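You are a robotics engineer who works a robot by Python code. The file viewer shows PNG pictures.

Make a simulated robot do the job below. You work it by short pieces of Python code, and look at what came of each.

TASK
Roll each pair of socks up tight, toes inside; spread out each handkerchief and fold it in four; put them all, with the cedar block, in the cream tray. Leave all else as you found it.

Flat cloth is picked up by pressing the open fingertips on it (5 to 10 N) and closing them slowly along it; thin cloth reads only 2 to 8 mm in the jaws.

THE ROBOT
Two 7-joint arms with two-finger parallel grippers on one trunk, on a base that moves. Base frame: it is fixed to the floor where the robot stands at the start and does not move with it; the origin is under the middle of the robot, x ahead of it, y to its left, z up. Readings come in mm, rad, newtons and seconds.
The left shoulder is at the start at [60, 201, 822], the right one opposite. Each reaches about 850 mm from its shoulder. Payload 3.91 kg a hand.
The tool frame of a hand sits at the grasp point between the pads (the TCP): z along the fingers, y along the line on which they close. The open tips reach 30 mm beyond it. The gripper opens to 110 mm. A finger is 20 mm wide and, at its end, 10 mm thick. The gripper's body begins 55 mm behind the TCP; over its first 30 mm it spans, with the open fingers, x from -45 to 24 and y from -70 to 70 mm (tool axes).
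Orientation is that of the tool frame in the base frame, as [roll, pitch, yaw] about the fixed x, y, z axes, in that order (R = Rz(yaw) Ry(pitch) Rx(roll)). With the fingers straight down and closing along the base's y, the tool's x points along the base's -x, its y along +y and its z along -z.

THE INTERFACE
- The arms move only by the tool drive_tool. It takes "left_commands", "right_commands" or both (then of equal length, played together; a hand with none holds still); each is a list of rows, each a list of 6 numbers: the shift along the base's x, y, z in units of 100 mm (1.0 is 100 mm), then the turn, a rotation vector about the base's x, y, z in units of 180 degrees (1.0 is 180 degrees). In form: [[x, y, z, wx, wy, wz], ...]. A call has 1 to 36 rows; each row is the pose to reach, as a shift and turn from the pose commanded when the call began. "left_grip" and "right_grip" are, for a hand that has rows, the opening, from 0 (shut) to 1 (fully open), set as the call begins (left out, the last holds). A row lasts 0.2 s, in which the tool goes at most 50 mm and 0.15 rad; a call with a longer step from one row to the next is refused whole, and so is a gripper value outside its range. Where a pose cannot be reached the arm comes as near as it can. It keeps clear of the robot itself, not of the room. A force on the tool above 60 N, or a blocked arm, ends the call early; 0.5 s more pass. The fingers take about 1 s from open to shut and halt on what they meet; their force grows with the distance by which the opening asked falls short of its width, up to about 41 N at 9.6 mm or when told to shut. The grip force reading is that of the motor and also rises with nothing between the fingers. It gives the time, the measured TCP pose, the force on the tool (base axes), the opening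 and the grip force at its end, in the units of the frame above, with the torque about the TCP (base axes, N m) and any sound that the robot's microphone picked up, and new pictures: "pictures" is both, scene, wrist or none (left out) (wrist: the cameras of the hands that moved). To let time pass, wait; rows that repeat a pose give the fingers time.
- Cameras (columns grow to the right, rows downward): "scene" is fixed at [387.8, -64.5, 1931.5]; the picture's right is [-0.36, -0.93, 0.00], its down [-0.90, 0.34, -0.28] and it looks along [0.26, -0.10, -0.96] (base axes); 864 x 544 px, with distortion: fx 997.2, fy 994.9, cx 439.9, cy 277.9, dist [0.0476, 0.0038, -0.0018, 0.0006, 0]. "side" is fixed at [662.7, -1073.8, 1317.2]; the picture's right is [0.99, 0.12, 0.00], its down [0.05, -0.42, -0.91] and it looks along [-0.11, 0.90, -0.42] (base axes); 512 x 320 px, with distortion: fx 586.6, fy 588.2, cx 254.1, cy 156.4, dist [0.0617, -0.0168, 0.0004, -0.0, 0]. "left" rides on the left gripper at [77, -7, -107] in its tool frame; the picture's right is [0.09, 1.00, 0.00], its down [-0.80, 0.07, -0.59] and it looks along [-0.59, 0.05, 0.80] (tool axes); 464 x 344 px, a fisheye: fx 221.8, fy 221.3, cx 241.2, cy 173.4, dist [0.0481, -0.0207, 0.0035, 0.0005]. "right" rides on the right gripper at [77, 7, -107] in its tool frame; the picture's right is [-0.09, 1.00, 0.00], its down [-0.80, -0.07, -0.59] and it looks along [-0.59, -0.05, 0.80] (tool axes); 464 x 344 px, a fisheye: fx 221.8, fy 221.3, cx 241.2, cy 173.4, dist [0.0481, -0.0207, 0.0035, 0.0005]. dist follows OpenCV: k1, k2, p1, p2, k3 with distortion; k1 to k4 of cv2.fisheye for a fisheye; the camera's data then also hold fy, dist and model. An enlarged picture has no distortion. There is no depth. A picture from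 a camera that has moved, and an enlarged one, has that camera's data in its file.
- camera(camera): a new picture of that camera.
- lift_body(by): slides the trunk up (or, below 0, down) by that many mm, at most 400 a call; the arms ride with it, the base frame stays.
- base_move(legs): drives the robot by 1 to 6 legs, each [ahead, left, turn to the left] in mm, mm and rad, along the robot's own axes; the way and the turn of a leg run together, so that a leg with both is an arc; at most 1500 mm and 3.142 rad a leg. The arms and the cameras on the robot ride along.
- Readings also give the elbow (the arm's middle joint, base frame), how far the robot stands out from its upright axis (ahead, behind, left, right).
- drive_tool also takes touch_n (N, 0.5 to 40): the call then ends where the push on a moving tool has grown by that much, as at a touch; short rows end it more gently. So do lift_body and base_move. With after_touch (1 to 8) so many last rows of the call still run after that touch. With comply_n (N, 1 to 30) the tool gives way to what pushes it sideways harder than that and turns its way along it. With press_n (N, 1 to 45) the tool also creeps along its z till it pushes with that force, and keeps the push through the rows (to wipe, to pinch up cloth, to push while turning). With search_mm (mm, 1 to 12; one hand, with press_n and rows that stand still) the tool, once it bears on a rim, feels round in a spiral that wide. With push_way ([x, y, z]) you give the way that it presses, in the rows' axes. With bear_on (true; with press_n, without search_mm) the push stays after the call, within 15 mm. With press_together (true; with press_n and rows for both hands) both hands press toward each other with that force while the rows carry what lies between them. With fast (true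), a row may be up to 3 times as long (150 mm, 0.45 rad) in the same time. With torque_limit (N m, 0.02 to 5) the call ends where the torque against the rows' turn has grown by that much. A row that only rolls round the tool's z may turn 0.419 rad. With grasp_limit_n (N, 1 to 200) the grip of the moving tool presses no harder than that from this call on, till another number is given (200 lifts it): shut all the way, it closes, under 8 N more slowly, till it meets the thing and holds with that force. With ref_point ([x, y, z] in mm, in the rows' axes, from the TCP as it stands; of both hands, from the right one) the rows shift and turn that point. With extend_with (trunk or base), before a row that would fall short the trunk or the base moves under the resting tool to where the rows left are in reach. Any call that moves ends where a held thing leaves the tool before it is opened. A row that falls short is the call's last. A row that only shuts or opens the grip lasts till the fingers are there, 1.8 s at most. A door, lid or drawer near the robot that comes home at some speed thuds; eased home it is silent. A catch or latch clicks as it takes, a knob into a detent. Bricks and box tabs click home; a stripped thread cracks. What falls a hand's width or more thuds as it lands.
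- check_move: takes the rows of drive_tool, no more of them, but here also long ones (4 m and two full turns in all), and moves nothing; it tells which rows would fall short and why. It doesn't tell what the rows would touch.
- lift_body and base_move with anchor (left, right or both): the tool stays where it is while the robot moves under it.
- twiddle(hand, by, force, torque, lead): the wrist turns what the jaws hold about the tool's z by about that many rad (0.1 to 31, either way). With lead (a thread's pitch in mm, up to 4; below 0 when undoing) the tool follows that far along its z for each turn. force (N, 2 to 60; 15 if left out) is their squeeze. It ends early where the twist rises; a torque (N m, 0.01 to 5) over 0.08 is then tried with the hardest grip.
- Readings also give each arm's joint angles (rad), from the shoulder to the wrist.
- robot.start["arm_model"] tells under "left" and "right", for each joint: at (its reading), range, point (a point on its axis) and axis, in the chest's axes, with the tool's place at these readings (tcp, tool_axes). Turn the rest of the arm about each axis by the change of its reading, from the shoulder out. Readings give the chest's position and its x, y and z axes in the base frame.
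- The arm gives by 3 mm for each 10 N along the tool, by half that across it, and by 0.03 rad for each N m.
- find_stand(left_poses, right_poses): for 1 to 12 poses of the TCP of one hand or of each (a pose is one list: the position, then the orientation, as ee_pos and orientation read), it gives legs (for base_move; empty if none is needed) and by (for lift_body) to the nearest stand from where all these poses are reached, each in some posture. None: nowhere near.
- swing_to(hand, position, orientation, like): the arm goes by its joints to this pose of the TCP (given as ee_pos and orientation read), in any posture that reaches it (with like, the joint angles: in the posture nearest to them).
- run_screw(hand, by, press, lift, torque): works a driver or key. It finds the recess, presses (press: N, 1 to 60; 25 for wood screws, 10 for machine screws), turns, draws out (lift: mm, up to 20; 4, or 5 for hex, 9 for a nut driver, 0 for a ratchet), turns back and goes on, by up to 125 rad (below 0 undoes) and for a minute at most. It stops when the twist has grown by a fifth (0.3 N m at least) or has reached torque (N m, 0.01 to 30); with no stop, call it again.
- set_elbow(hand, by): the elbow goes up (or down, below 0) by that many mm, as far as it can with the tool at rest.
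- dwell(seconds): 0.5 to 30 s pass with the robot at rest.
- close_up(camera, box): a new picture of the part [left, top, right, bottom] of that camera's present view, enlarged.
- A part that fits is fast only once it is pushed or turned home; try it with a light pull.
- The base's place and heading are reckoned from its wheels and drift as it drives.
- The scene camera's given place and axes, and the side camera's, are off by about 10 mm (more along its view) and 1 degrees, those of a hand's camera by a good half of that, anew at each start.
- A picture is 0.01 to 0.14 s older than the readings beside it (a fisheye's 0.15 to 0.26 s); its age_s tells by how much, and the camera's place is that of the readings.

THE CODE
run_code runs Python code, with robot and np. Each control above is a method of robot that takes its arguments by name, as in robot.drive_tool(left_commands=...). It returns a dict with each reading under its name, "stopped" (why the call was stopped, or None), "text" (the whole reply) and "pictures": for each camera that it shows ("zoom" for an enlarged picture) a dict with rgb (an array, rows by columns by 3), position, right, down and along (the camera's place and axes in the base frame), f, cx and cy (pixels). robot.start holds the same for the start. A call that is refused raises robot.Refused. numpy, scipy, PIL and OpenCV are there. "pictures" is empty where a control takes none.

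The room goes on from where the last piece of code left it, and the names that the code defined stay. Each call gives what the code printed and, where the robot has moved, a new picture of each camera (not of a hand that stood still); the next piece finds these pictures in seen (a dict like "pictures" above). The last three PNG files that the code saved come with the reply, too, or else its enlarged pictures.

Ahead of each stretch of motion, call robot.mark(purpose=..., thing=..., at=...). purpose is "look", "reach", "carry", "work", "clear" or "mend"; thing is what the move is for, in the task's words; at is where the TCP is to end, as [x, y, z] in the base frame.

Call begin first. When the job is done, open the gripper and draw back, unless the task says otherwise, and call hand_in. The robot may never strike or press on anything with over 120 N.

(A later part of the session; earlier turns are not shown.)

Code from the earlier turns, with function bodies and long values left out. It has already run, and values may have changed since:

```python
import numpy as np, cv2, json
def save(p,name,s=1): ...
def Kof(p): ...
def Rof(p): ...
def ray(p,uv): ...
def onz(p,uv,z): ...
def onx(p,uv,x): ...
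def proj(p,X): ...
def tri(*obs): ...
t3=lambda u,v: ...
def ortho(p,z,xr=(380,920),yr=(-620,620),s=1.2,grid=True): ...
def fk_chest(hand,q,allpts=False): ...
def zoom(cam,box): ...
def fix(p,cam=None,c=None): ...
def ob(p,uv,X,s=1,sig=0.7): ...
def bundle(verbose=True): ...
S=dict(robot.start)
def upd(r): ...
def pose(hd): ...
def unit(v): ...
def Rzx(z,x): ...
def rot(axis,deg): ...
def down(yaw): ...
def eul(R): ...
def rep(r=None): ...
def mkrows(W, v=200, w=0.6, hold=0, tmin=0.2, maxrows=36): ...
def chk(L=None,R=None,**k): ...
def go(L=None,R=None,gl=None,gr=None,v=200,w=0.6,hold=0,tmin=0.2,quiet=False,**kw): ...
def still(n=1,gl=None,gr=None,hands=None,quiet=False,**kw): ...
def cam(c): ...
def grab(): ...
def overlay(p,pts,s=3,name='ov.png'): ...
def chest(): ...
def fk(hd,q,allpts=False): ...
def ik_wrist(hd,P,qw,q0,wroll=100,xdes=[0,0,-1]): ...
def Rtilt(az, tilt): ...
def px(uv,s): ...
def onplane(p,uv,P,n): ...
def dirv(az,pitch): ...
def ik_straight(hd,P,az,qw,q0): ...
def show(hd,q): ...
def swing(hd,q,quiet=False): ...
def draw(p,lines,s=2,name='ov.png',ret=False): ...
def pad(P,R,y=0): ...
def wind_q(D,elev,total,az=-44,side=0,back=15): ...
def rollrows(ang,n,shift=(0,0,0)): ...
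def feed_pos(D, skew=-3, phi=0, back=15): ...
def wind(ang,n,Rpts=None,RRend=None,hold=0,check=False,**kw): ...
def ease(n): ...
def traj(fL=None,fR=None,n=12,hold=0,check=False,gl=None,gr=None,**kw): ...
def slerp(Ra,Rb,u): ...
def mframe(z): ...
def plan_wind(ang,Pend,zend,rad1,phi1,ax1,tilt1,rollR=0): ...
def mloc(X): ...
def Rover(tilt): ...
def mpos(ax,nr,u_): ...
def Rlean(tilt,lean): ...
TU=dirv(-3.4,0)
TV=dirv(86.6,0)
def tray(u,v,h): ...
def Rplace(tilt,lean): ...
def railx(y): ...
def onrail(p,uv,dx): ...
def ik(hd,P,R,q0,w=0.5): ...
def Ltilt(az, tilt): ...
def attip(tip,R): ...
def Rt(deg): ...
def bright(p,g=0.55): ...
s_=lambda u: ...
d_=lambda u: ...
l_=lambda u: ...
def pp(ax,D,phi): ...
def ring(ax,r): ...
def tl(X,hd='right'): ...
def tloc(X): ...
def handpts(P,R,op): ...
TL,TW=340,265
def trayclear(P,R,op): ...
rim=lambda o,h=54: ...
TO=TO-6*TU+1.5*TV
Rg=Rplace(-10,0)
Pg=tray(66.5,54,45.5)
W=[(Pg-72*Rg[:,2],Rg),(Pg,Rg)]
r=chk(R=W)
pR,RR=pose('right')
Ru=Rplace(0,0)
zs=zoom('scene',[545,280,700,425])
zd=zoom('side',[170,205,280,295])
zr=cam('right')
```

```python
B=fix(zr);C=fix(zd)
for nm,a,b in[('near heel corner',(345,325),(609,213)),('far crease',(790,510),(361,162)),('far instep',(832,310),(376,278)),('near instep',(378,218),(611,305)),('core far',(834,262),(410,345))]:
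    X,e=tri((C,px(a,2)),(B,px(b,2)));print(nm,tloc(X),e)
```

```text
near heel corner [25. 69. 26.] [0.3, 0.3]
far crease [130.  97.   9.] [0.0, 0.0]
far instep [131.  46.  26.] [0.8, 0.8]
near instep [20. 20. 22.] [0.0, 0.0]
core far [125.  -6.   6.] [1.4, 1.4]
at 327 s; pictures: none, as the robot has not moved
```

```python
go(R=[(tray(77,55,70),Ru),(tray(77,55,36),Ru)],v=70,gr=110,quiet=True)
still(1,gr=72,quiet=True);still(1,gr=46)
zs=zoom('scene',[545,280,700,425]);zd=zoom('side',[170,205,280,295]);zr=cam('right')
save(bright(zs),'z1.png',1);save(bright(zd),'z2.png',2);save(bright(zr),'z3.png',2)
```

```text
t=334.6 stop=None
 L p=[507.4, -67.3, 951.5] z=[0.62, -0.61, -0.49] x=[0.72, 0.7, 0.03] F=[0.9, 0.7, 0.2] open=9.9 gf=0.1 q=[-1.18, 0.21, -0.25, 1.98, 2.19, -0.27, 2.42]
 R p=[539.2, -314.4, 806.4] z=[-0.0, -0.0, -1.0] x=[-0.06, -1.0, 0.0] F=[0.3, -0.4, 0.0] open=45.5 gf=0.6 q=[-0.17, 0.2, -0.5, 1.71, -0.26, 1.16, -1.74]
at 335 s; pictures: scene, right, side, z1.png, z2.png, z3.png
```

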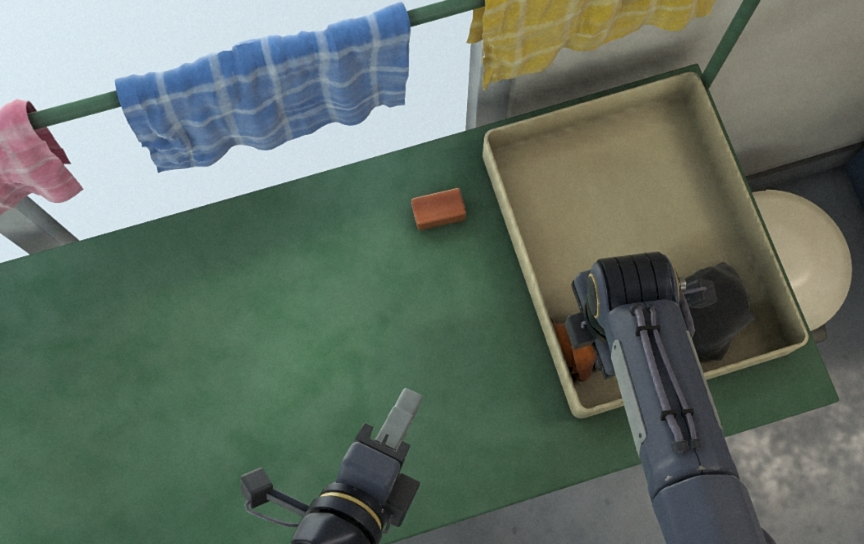

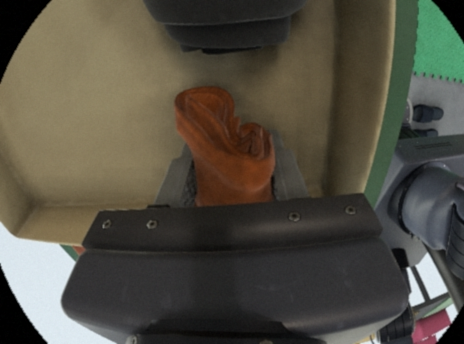

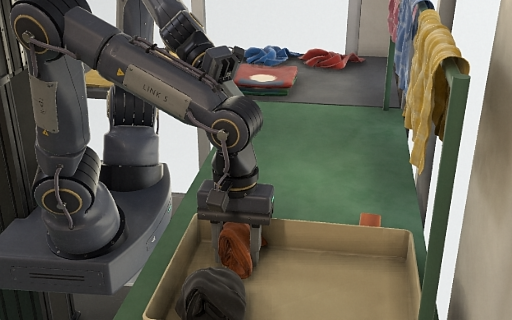

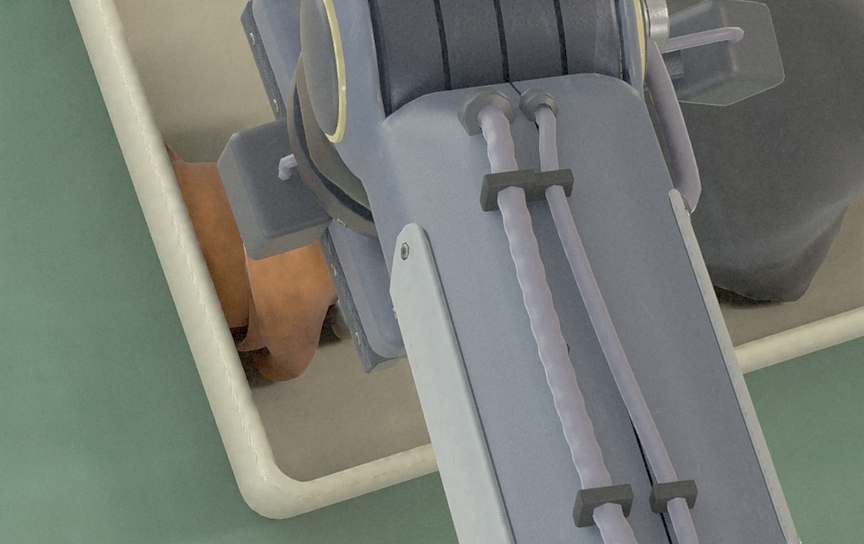

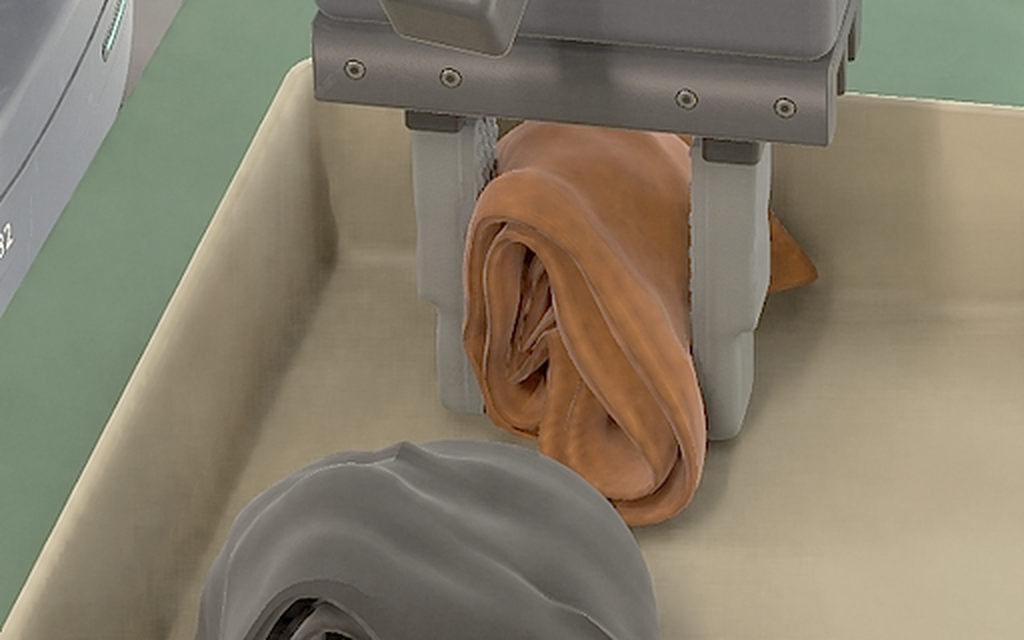

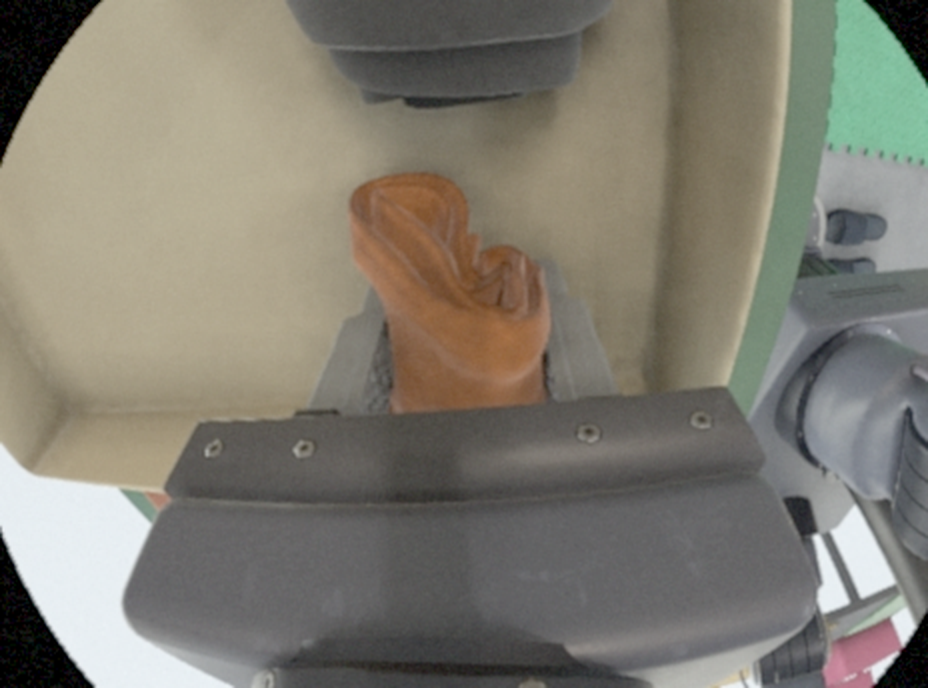

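```python
pR,RR=pose('right')
Rc2=Rlean(10,0);Pc2=mpos(58,0,0)-6*Rc2[:,2]
W=[(tray(77,62,75),RR),(tray(85,50,135),slerp(RR,Rc2,.25)),(Pc2+np.array([0,-25,25.]),slerp(RR,Rc2,.8)),(Pc2,Rc2)]
r=chk(R=W)
if 'every' in r['text']:
    robot.mark(purpose='mend',thing='orange socks (bring the core to the left hand to tighten the roll)',at=[float(x) for x in Pc2])
    go(R=W,v=130,gr=43)
z2=zoom('scene',[370,250,590,440]);z3=zoom('left',[160,40,330,200]);z1=zoom('side',[220,110,330,220])
save(bright(z2),'z2.png',1);save(bright(z3),'z3.png',2);save(bright(z1),'z1.png',1.5)
```

```text
12 rows: every row is in reach
t=337.7 stop=None
 L p=[507.2, -67.0, 951.6] z=[0.62, -0.61, -0.49] x=[0.72, 0.7, 0.03] F=[0.8, 0.4, 0.2] open=9.9 gf=0.0 q=[-1.18, 0.21, -0.25, 1.99, 2.18, -0.27, 2.43]
 R p=[618.4, -174.3, 873.7] z=[-0.22, 0.46, -0.86] x=[0.63, -0.61, -0.49] F=[-0.2, -0.2, 0.2] open=42.6 gf=0.1 q=[-0.09, 0.5, -0.28, 1.21, 0.24, 1.68, -2.45]
at 338 s; pictures: scene, right, side, z2.png, z3.png, z1.png
```

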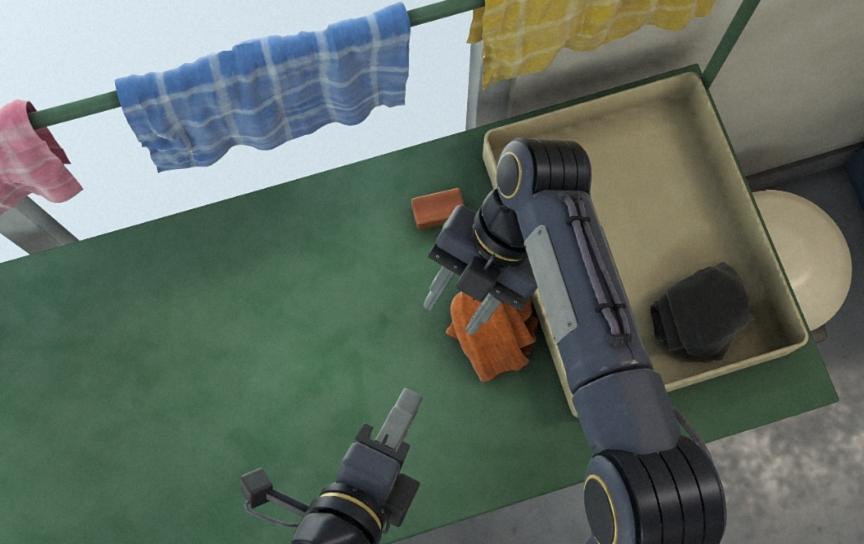

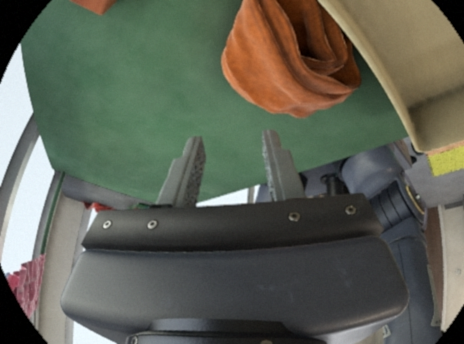

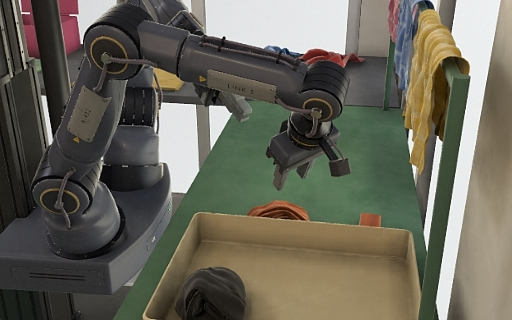

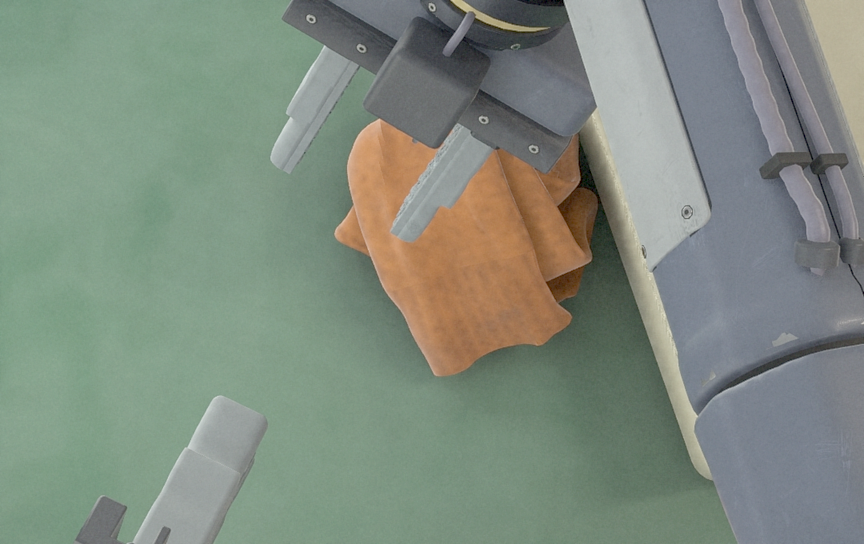

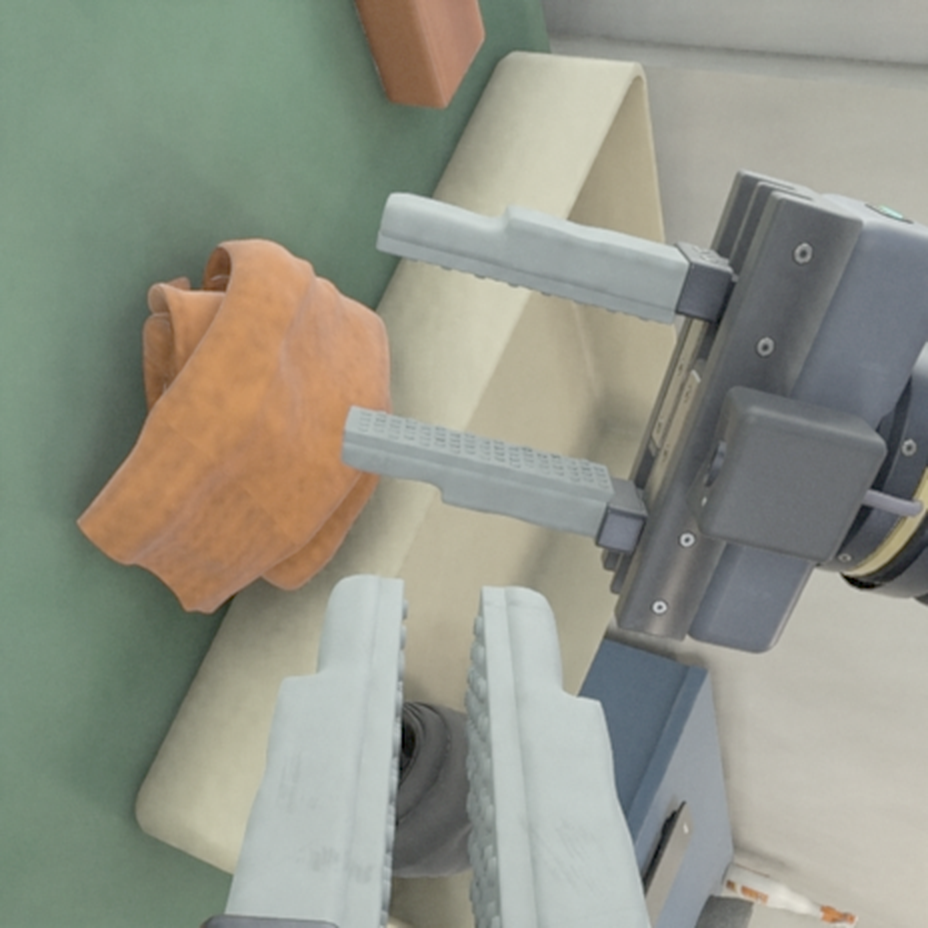

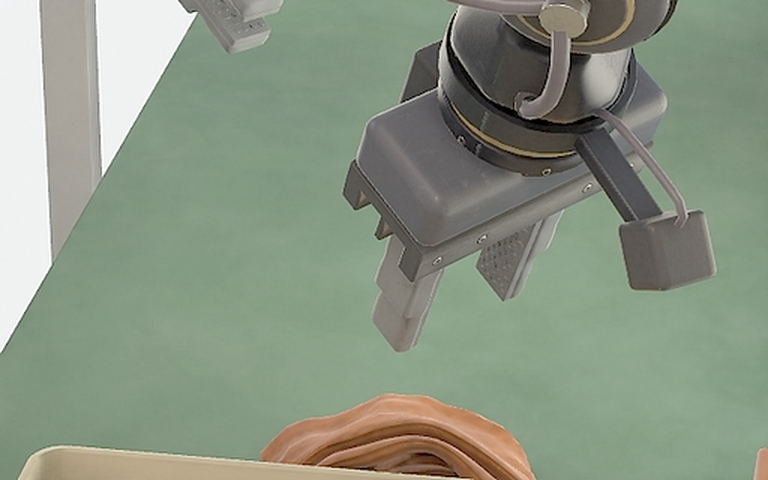

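```python
z3=zoom('right',[200,0,380,140]);z2=zoom('scene',[425,275,560,395])
save(bright(z3),'z3.png',2);save(bright(z2),'z2.png',1.3)
im=ortho(fix(cam('scene')),780,xr=(470,680),yr=(-300,-80),s=4);save((255*(im/255.)**.55),'o.png')
```

```text
at 338 s; pictures: z3.png, z2.png, o.png
```

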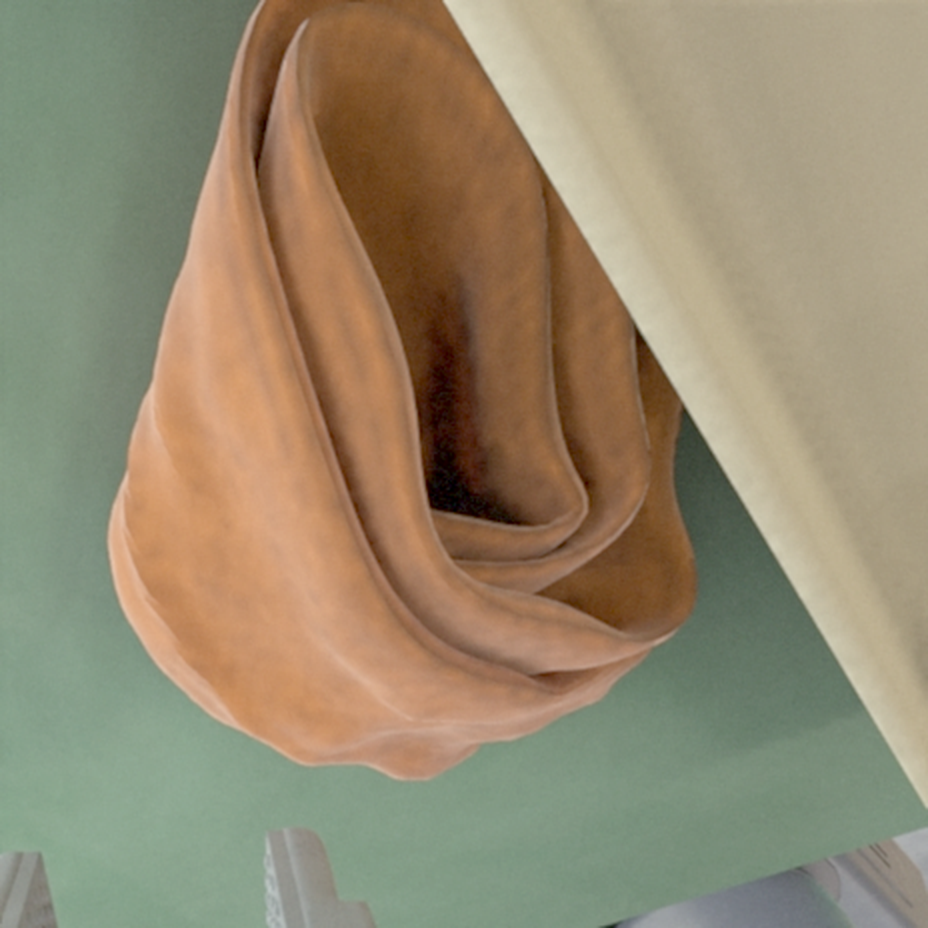

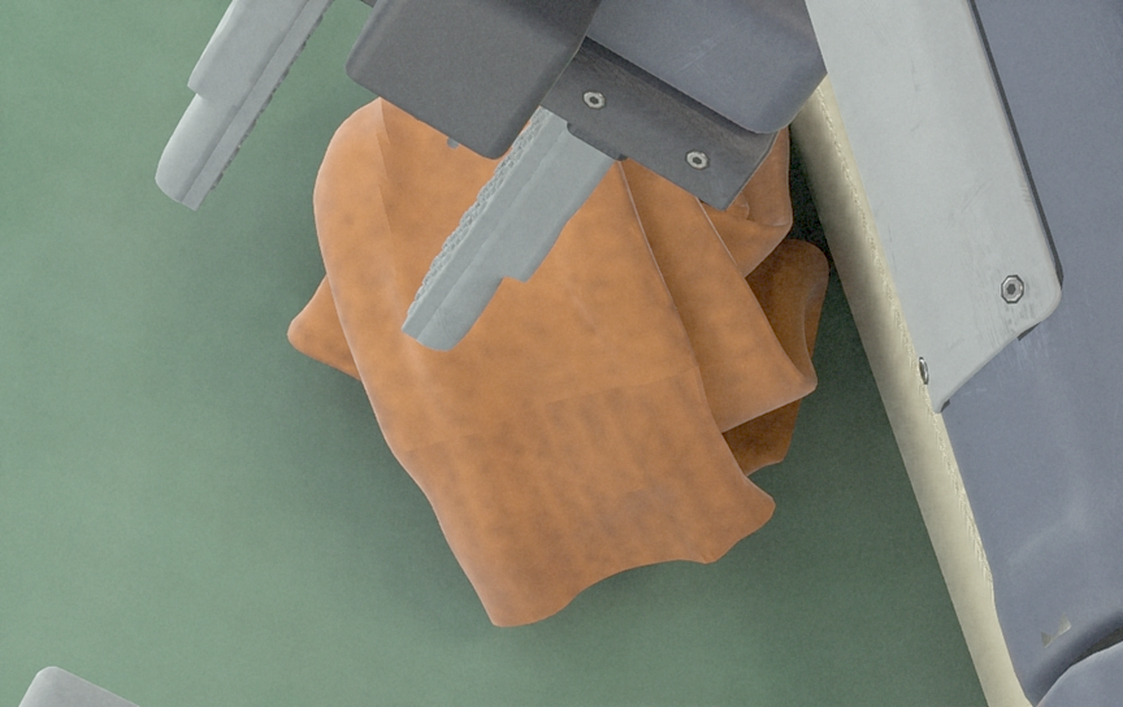

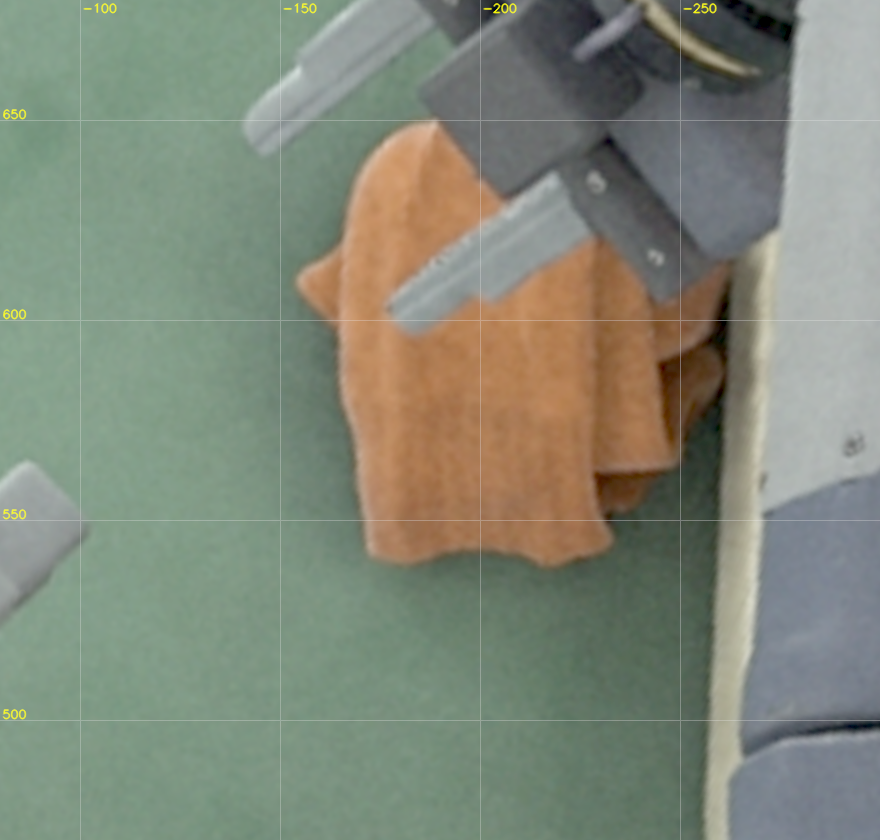

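```python
def Lside(az,pitch,roll=0):  # pointing az/pitch, camera on top, then rolled about z
    z=dirv(az,pitch);return Rzx(z,np.array([0,0,1.])-z*z[2])@rot([0,0,1],roll)
q0=[-1.26,0.61,-0.51,1.78,-1.4,-0.6,-0.9]
for az,pt,tip in[(-80,-35,[590,-90,830]),(-80,-33,[605,-175,785]),(-70,-30,[560,-30,900])]:
    Rr=Lside(az,pt);P=attip(tip,Rr)[0];q,e=ik('left',P,Rr,q0);print(e.round(1),end=' ');show('left',q)
```

```text
0.0 [-0.96, 0.65, -0.64, 1.74, -1.87, -0.85, -1.83] [586. -66. 847.] az -80 pitch -35 x [ 0.1  -0.56  0.82] elbow [ 311.  193. 1133.]
0.0 [-0.97, 0.89, -0.57, 1.59, -1.63, -0.79, -1.92] [ 601. -150.  801.] az -80 pitch -33 x [ 0.09 -0.54  0.84] elbow [ 342.  125. 1096.]
0.0 [-1.1, 0.3, -0.73, 1.94, -1.99, -0.68, -1.67] [551.  -6. 915.] az -70 pitch -30 x [ 0.17 -0.47  0.87] elbow [ 239.  283. 1157.]
at 338 s; pictures: none, as the robot has not moved
```

```python
pR,RR=pose('right')
robot.mark(purpose='mend',thing='orange socks (dropped on the table; make room for the left hand)',at=[float(x) for x in pR-95*RR[:,2]+np.array([-10,-30,0])])
go(R=[(pR-95*RR[:,2]+np.array([-10,-30,0]),RR)],v=180,quiet=True)
Rv=Lside(-82,-35);Pv=attip([596,-95,822],Rv)[0]
robot.mark(purpose='mend',thing='orange socks (reach for the toes in the core)',at=[float(x) for x in Pv])
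q=ik_straight('left',np.array([530,-40,935.]),-46,[-1.9,-0.15,-1.7],S['left_joint angles']);show('left',q)
swing('left',q)
r=chk(L=[(Pv,Rv)])
if 'every' in r['text']: go(L=[(Pv,Rv)],gl=20,v=150)
z3=zoom('left',[160,50,330,200]);z2=zoom('scene',[400,275,560,395])
save(bright(z3),'z3.png',2);save(bright(z2),'z2.png',1.3)
```

```text
[-1.71, 0.34, -1.05, 2.05, -1.9, -0.15, -1.7] [530. -40. 935.] az -46 pitch -27 x [ 0.01 -0.58  0.81] elbow [ 177.  261. 1161.]
t=346.1 stop=None
 L p=[530.8, -41.0, 933.7] z=[0.62, -0.64, -0.46] x=[0.01, -0.58, 0.81] F=[0.7, 0.5, 0.3] open=9.9 gf=0.1 q=[-1.69, 0.32, -1.01, 2.05, -1.93, -0.13, -1.68]
 R p=[626.9, -248.3, 955.6] z=[-0.2, 0.46, -0.87] x=[0.63, -0.62, -0.47] F=[-0.3, 0.2, -0.1] open=42.6 gf=0.0 q=[0.34, 0.55, 0.38, 0.81, -0.07, 2.01, -2.3]
6 rows: every row is in reach
t=347.8 stop=None
 L p=[592.4, -70.3, 839.3] z=[0.11, -0.81, -0.58] x=[0.09, -0.57, 0.82] F=[0.7, 0.8, 0.2] open=19.8 gf=0.1 q=[-0.98, 0.71, -0.7, 1.7, -1.83, -0.93, -1.87]
 R p=[626.7, -248.5, 955.7] z=[-0.2, 0.46, -0.87] x=[0.63, -0.62, -0.47] F=[-0.2, 0.2, 0.0] open=42.6 gf=0.1 q=[0.34, 0.55, 0.38, 0.81, -0.07, 2.0, -2.3]
at 348 s; pictures: scene, right, left, side, z3.png, z2.png
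```

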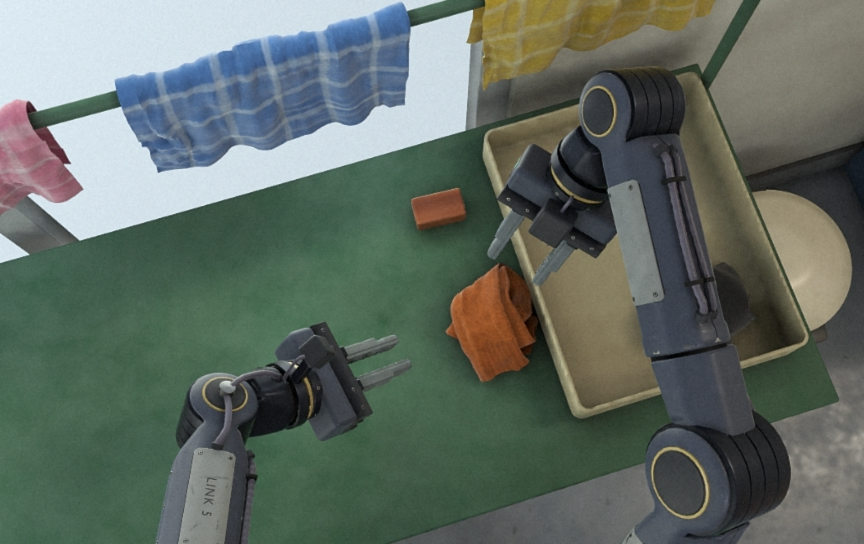

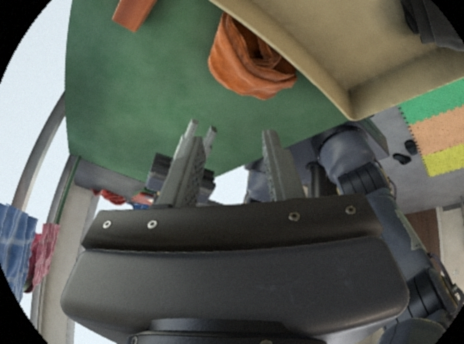

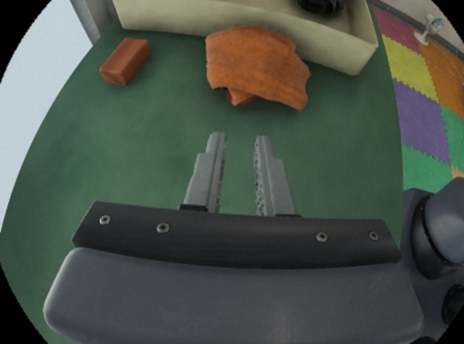

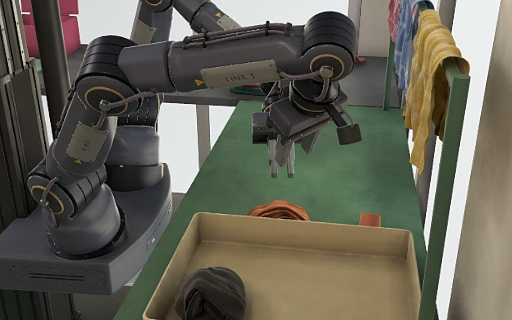

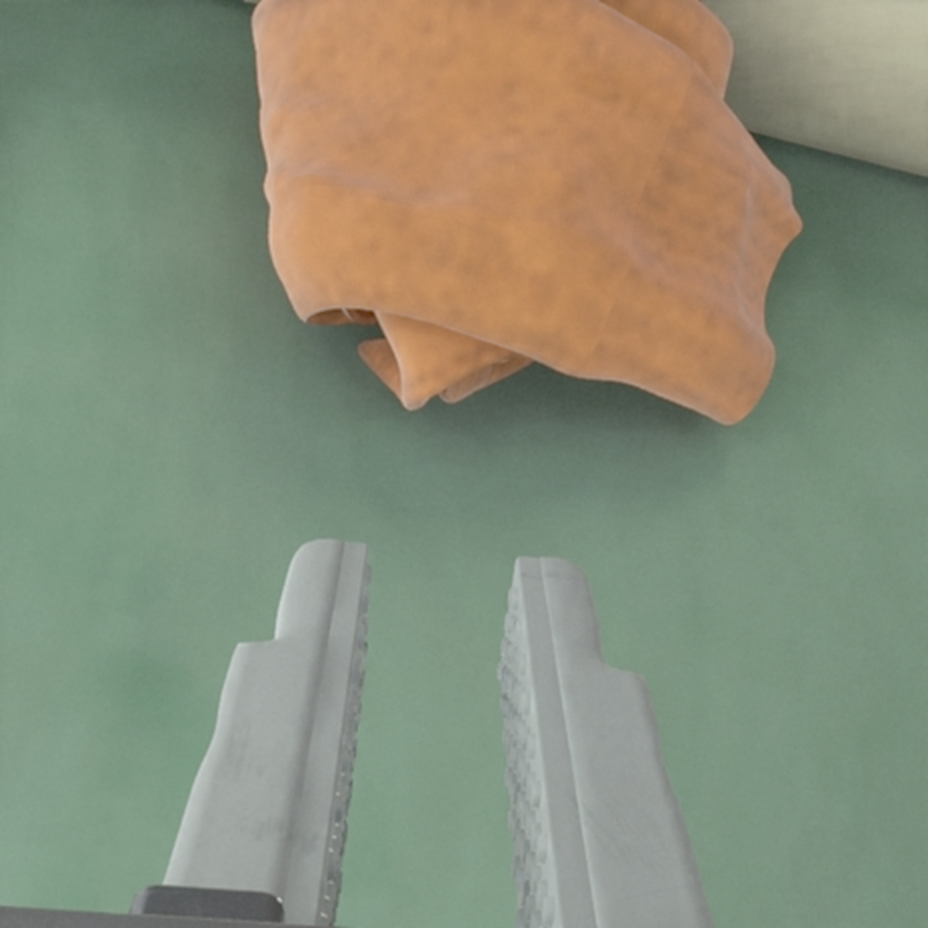

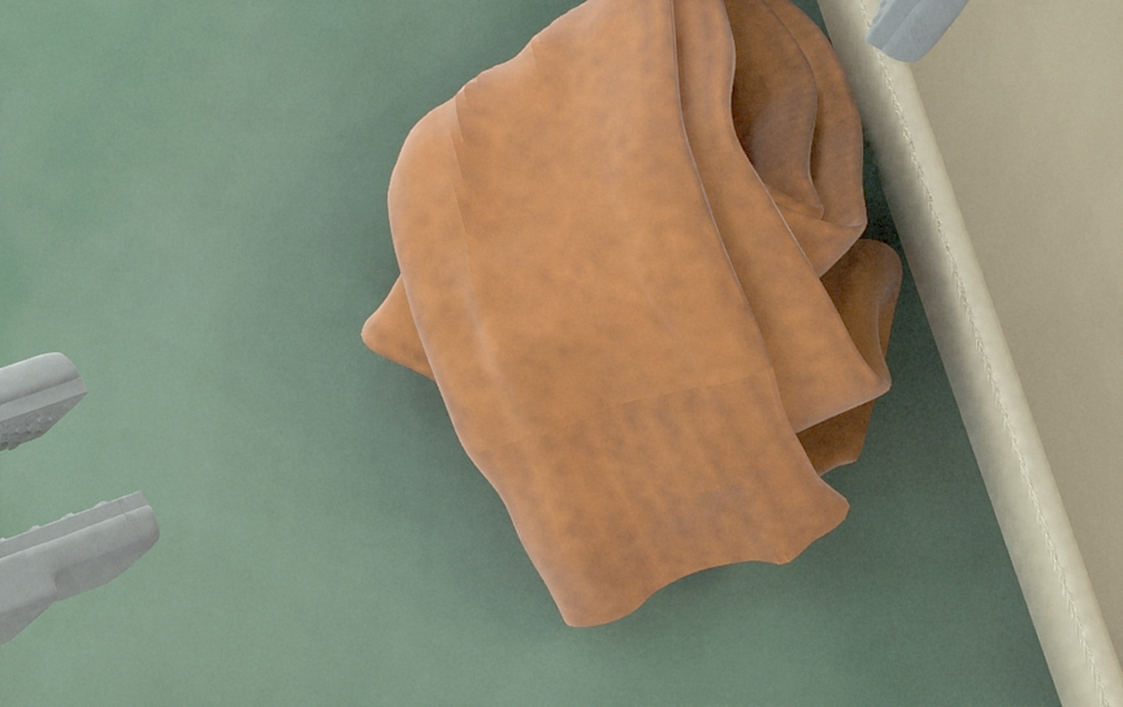

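```python
A=fix(z2);B=fix(z3)
for nm,a,b in[('core tip',(363,337),(412,407)),('core/band far',(400,275),(378,313)),('core/band near',(437,380),(505,352)),('cuff inner corner',(570,626),(733,423)),('cuff outer corner',(848,507),(801,225)),('band far edge',(388,190),(300,315)),('band kink',(470,450),(575,375)),('inner leg bend',(890,385),(731,50))]:
    X,e=tri((A,px(a,1.3)),(B,px(b,2)));print(nm,X,e)
for nm,b in[('small left corner',(360,347)),('small right piece',(447,402))]:
    print(nm,[onz(B,px(b,2),z).round(0).tolist() for z in(769,778,788)])
zc=zoom('left',[215,70,275,120]);save(bright(zc),'z3.png',2)
zr=zoom('right',[190,0,320,120]);save(bright(zr),'z1.png',2)
zs=zoom('side',[235,180,325,230]);save(bright(zs),'z2.png',2)
```

```text
core tip [ 608.5 -154.5  787.1] [0.6, 0.6]
core/band far [ 616.5 -164.7  798.9] [1.9, 1.9]
core/band near [ 593.1 -164.2  796.7] [0.2, 0.2]
cuff inner corner [ 542.1 -173.6  777.9] [1.0, 1.0]
cuff outer corner [ 538.7 -229.9  782.8] [5.3, 5.3]
band far edge [ 634.4 -169.3  788.4] [0.6, 0.6]
band kink [ 578.7 -165.8  792.5] [0.3, 0.3]
inner leg bend [ 560.  -245.6  804.3] [0.0, 0.0]
small left corner [[625.0, -180.0, 769.0], [624.0, -173.0, 778.0], [622.0, -165.0, 788.0]]
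small right piece [[604.0, -171.0, 769.0], [603.0, -164.0, 778.0], [602.0, -157.0, 788.0]]
at 348 s; pictures: z3.png, z1.png, z2.png
```

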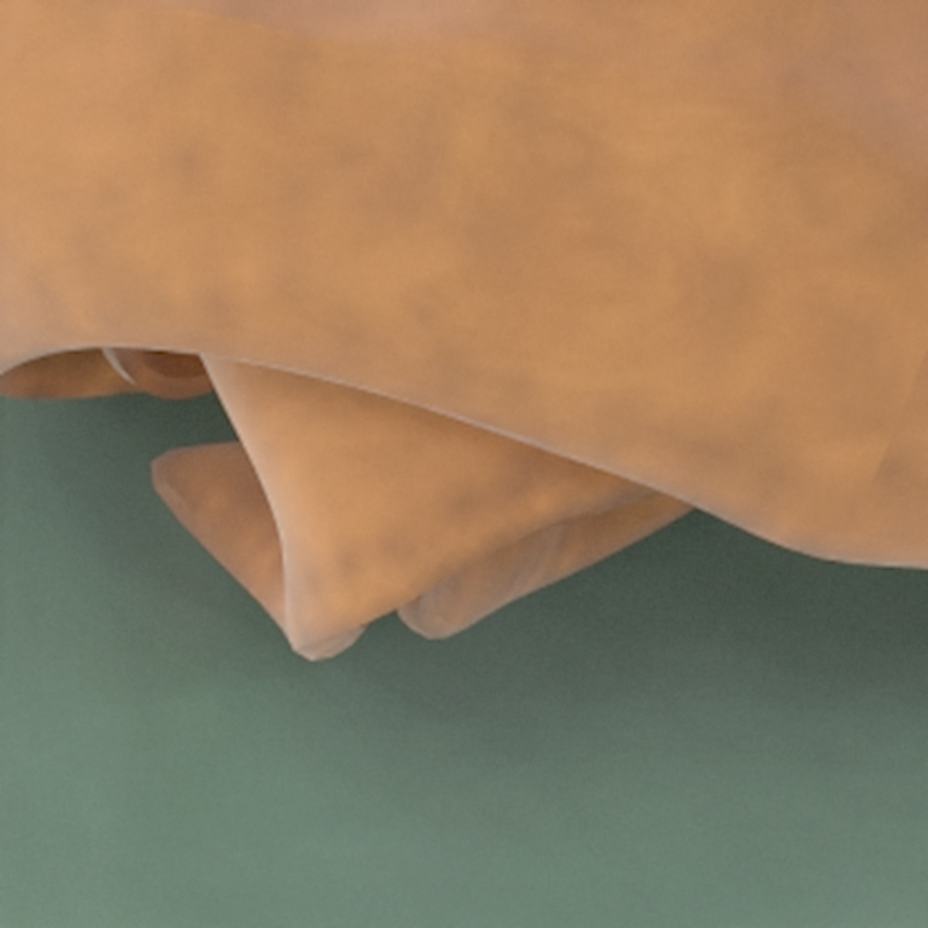

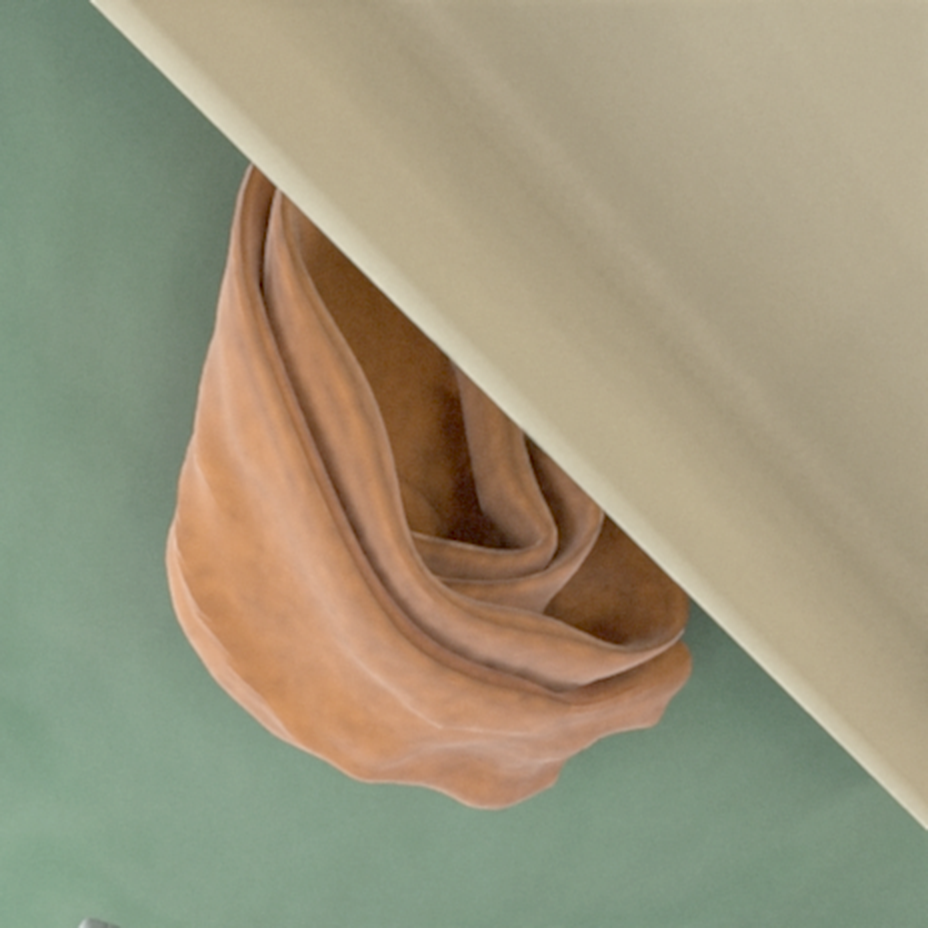

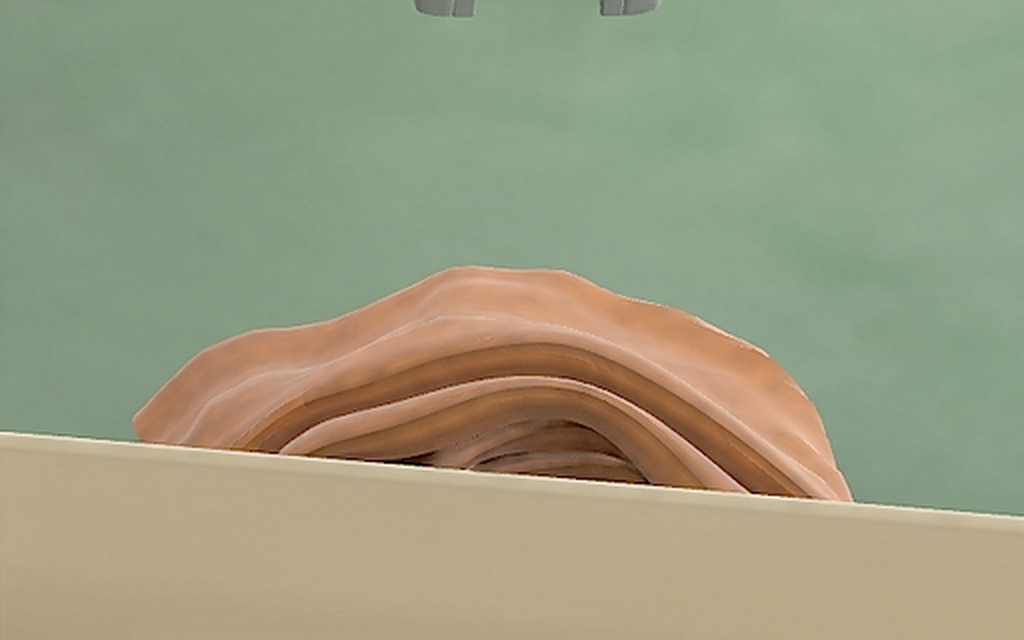

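```python
Rb=Lside(-86,-35);tipb=np.array([606,-165.5,780.]);Pb=attip(tipb,Rb)[0]
print(handpts(Pb,Rb,34)[:,2].min())
W=[(Pb-30*Rb[:,2]+np.array([0,0,-6.]),Rb),(Pb,Rb)]
r=chk(L=W)
if 'every' in r['text']:
    go(L=W[:1],gl=34,v=100,quiet=True)
    go(L=W[1:],v=50,touch_n=4)
z3=zoom('left',[180,70,310,190]);z2=zoom('scene',[400,275,560,395])
save(bright(z3),'z3.png',2);save(bright(z2),'z2.png',1.3)
```

```text
771.8084795571101
4 rows: every row is in reach
t=350.6 stop=None
 L p=[603.5, -140.5, 797.6] z=[0.06, -0.82, -0.58] x=[0.04, -0.57, 0.82] F=[0.8, 0.7, 0.1] open=33.7 gf=0.0 q=[-0.95, 0.92, -0.61, 1.54, -1.73, -0.91, -1.9]
 R p=[626.8, -248.5, 955.7] z=[-0.2, 0.46, -0.87] x=[0.63, -0.62, -0.47] F=[-0.1, -0.4, 0.1] open=42.6 gf=0.0 q=[0.34, 0.55, 0.38, 0.81, -0.07, 2.0, -2.3]
at 351 s; pictures: scene, left, side, z3.png, z2.png
```

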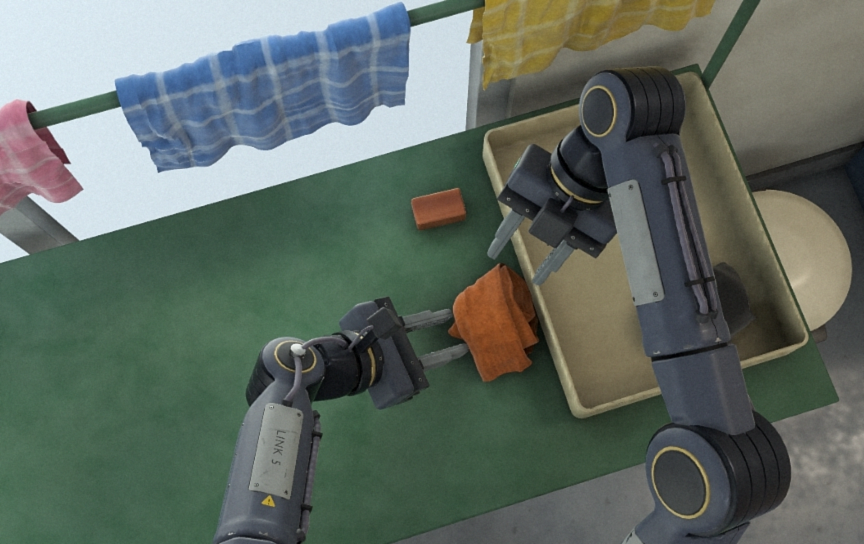

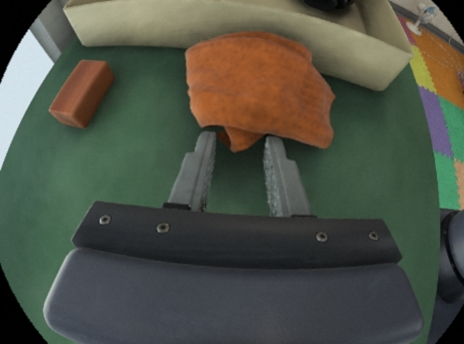

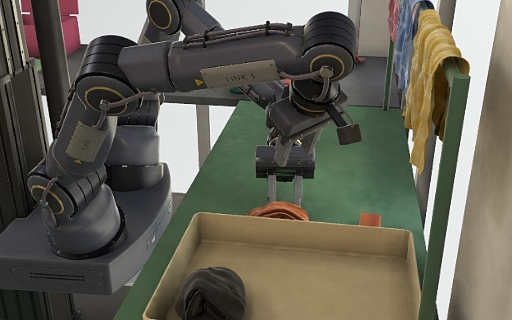

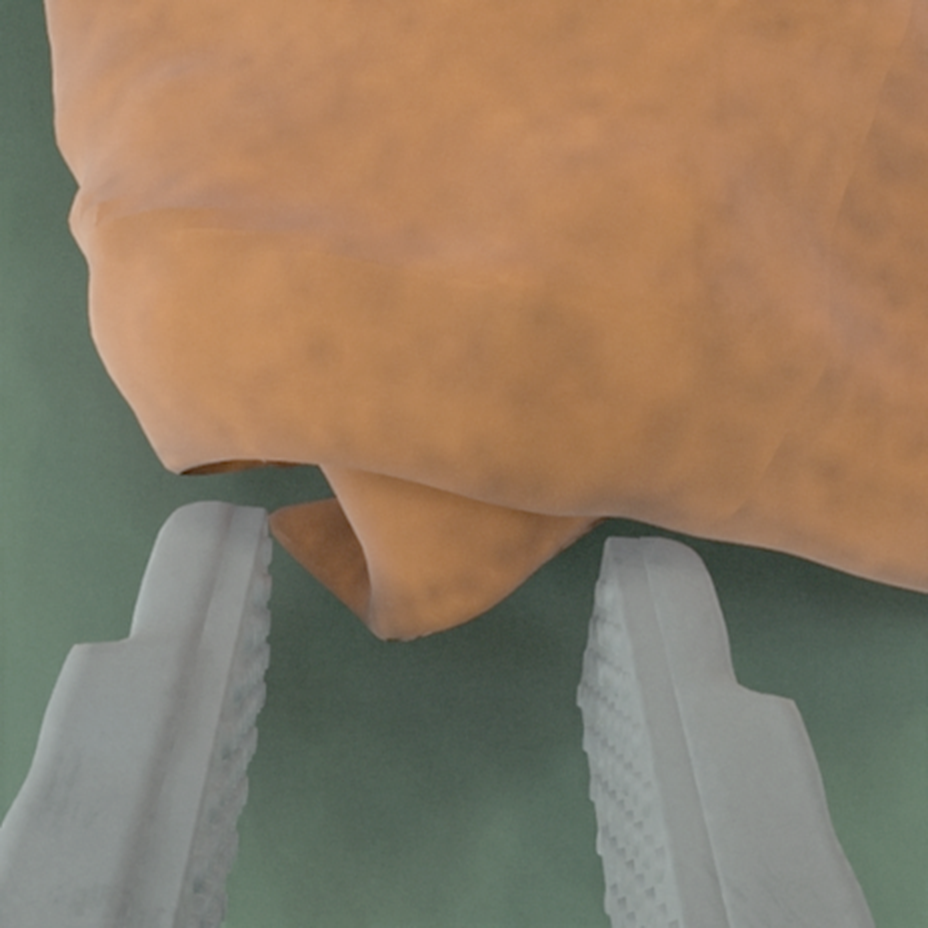

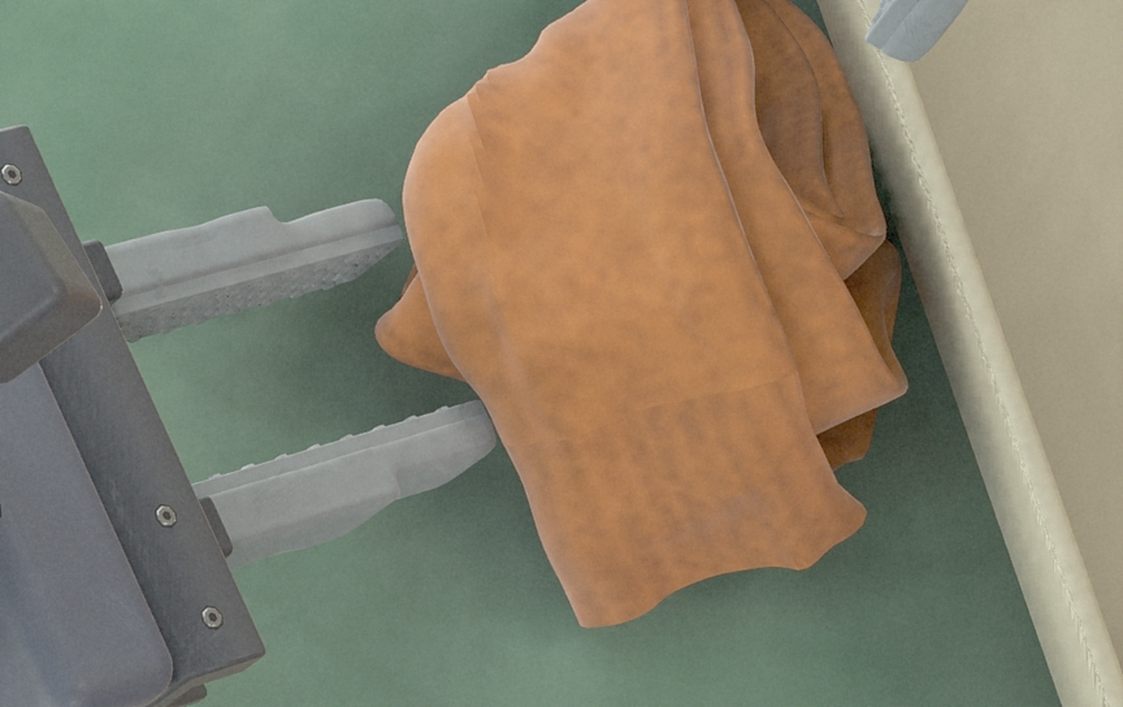

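```python
p,R=pose('left')
go(L=[(p+np.array([2,-3,0.]),R)],gl=0,v=10,hold=4)
z3=zoom('left',[180,70,310,190]);z2=zoom('scene',[400,275,560,395])
save(bright(z3),'z3.png',2);save(bright(z2),'z2.png',1.3)
```

```text
t=352.8 stop=None
 L p=[606.0, -143.5, 797.8] z=[0.06, -0.81, -0.58] x=[0.04, -0.58, 0.82] F=[0.6, 0.9, -0.2] open=3.3 gf=40.5 q=[-0.95, 0.92, -0.61, 1.52, -1.73, -0.91, -1.89]
 R p=[626.8, -248.5, 955.6] z=[-0.2, 0.46, -0.87] x=[0.63, -0.62, -0.47] F=[-0.3, -0.2, -0.1] open=42.6 gf=0.0 q=[0.34, 0.55, 0.38, 0.81, -0.07, 2.0, -2.3]
at 353 s; pictures: scene, left, side, z3.png, z2.png
```

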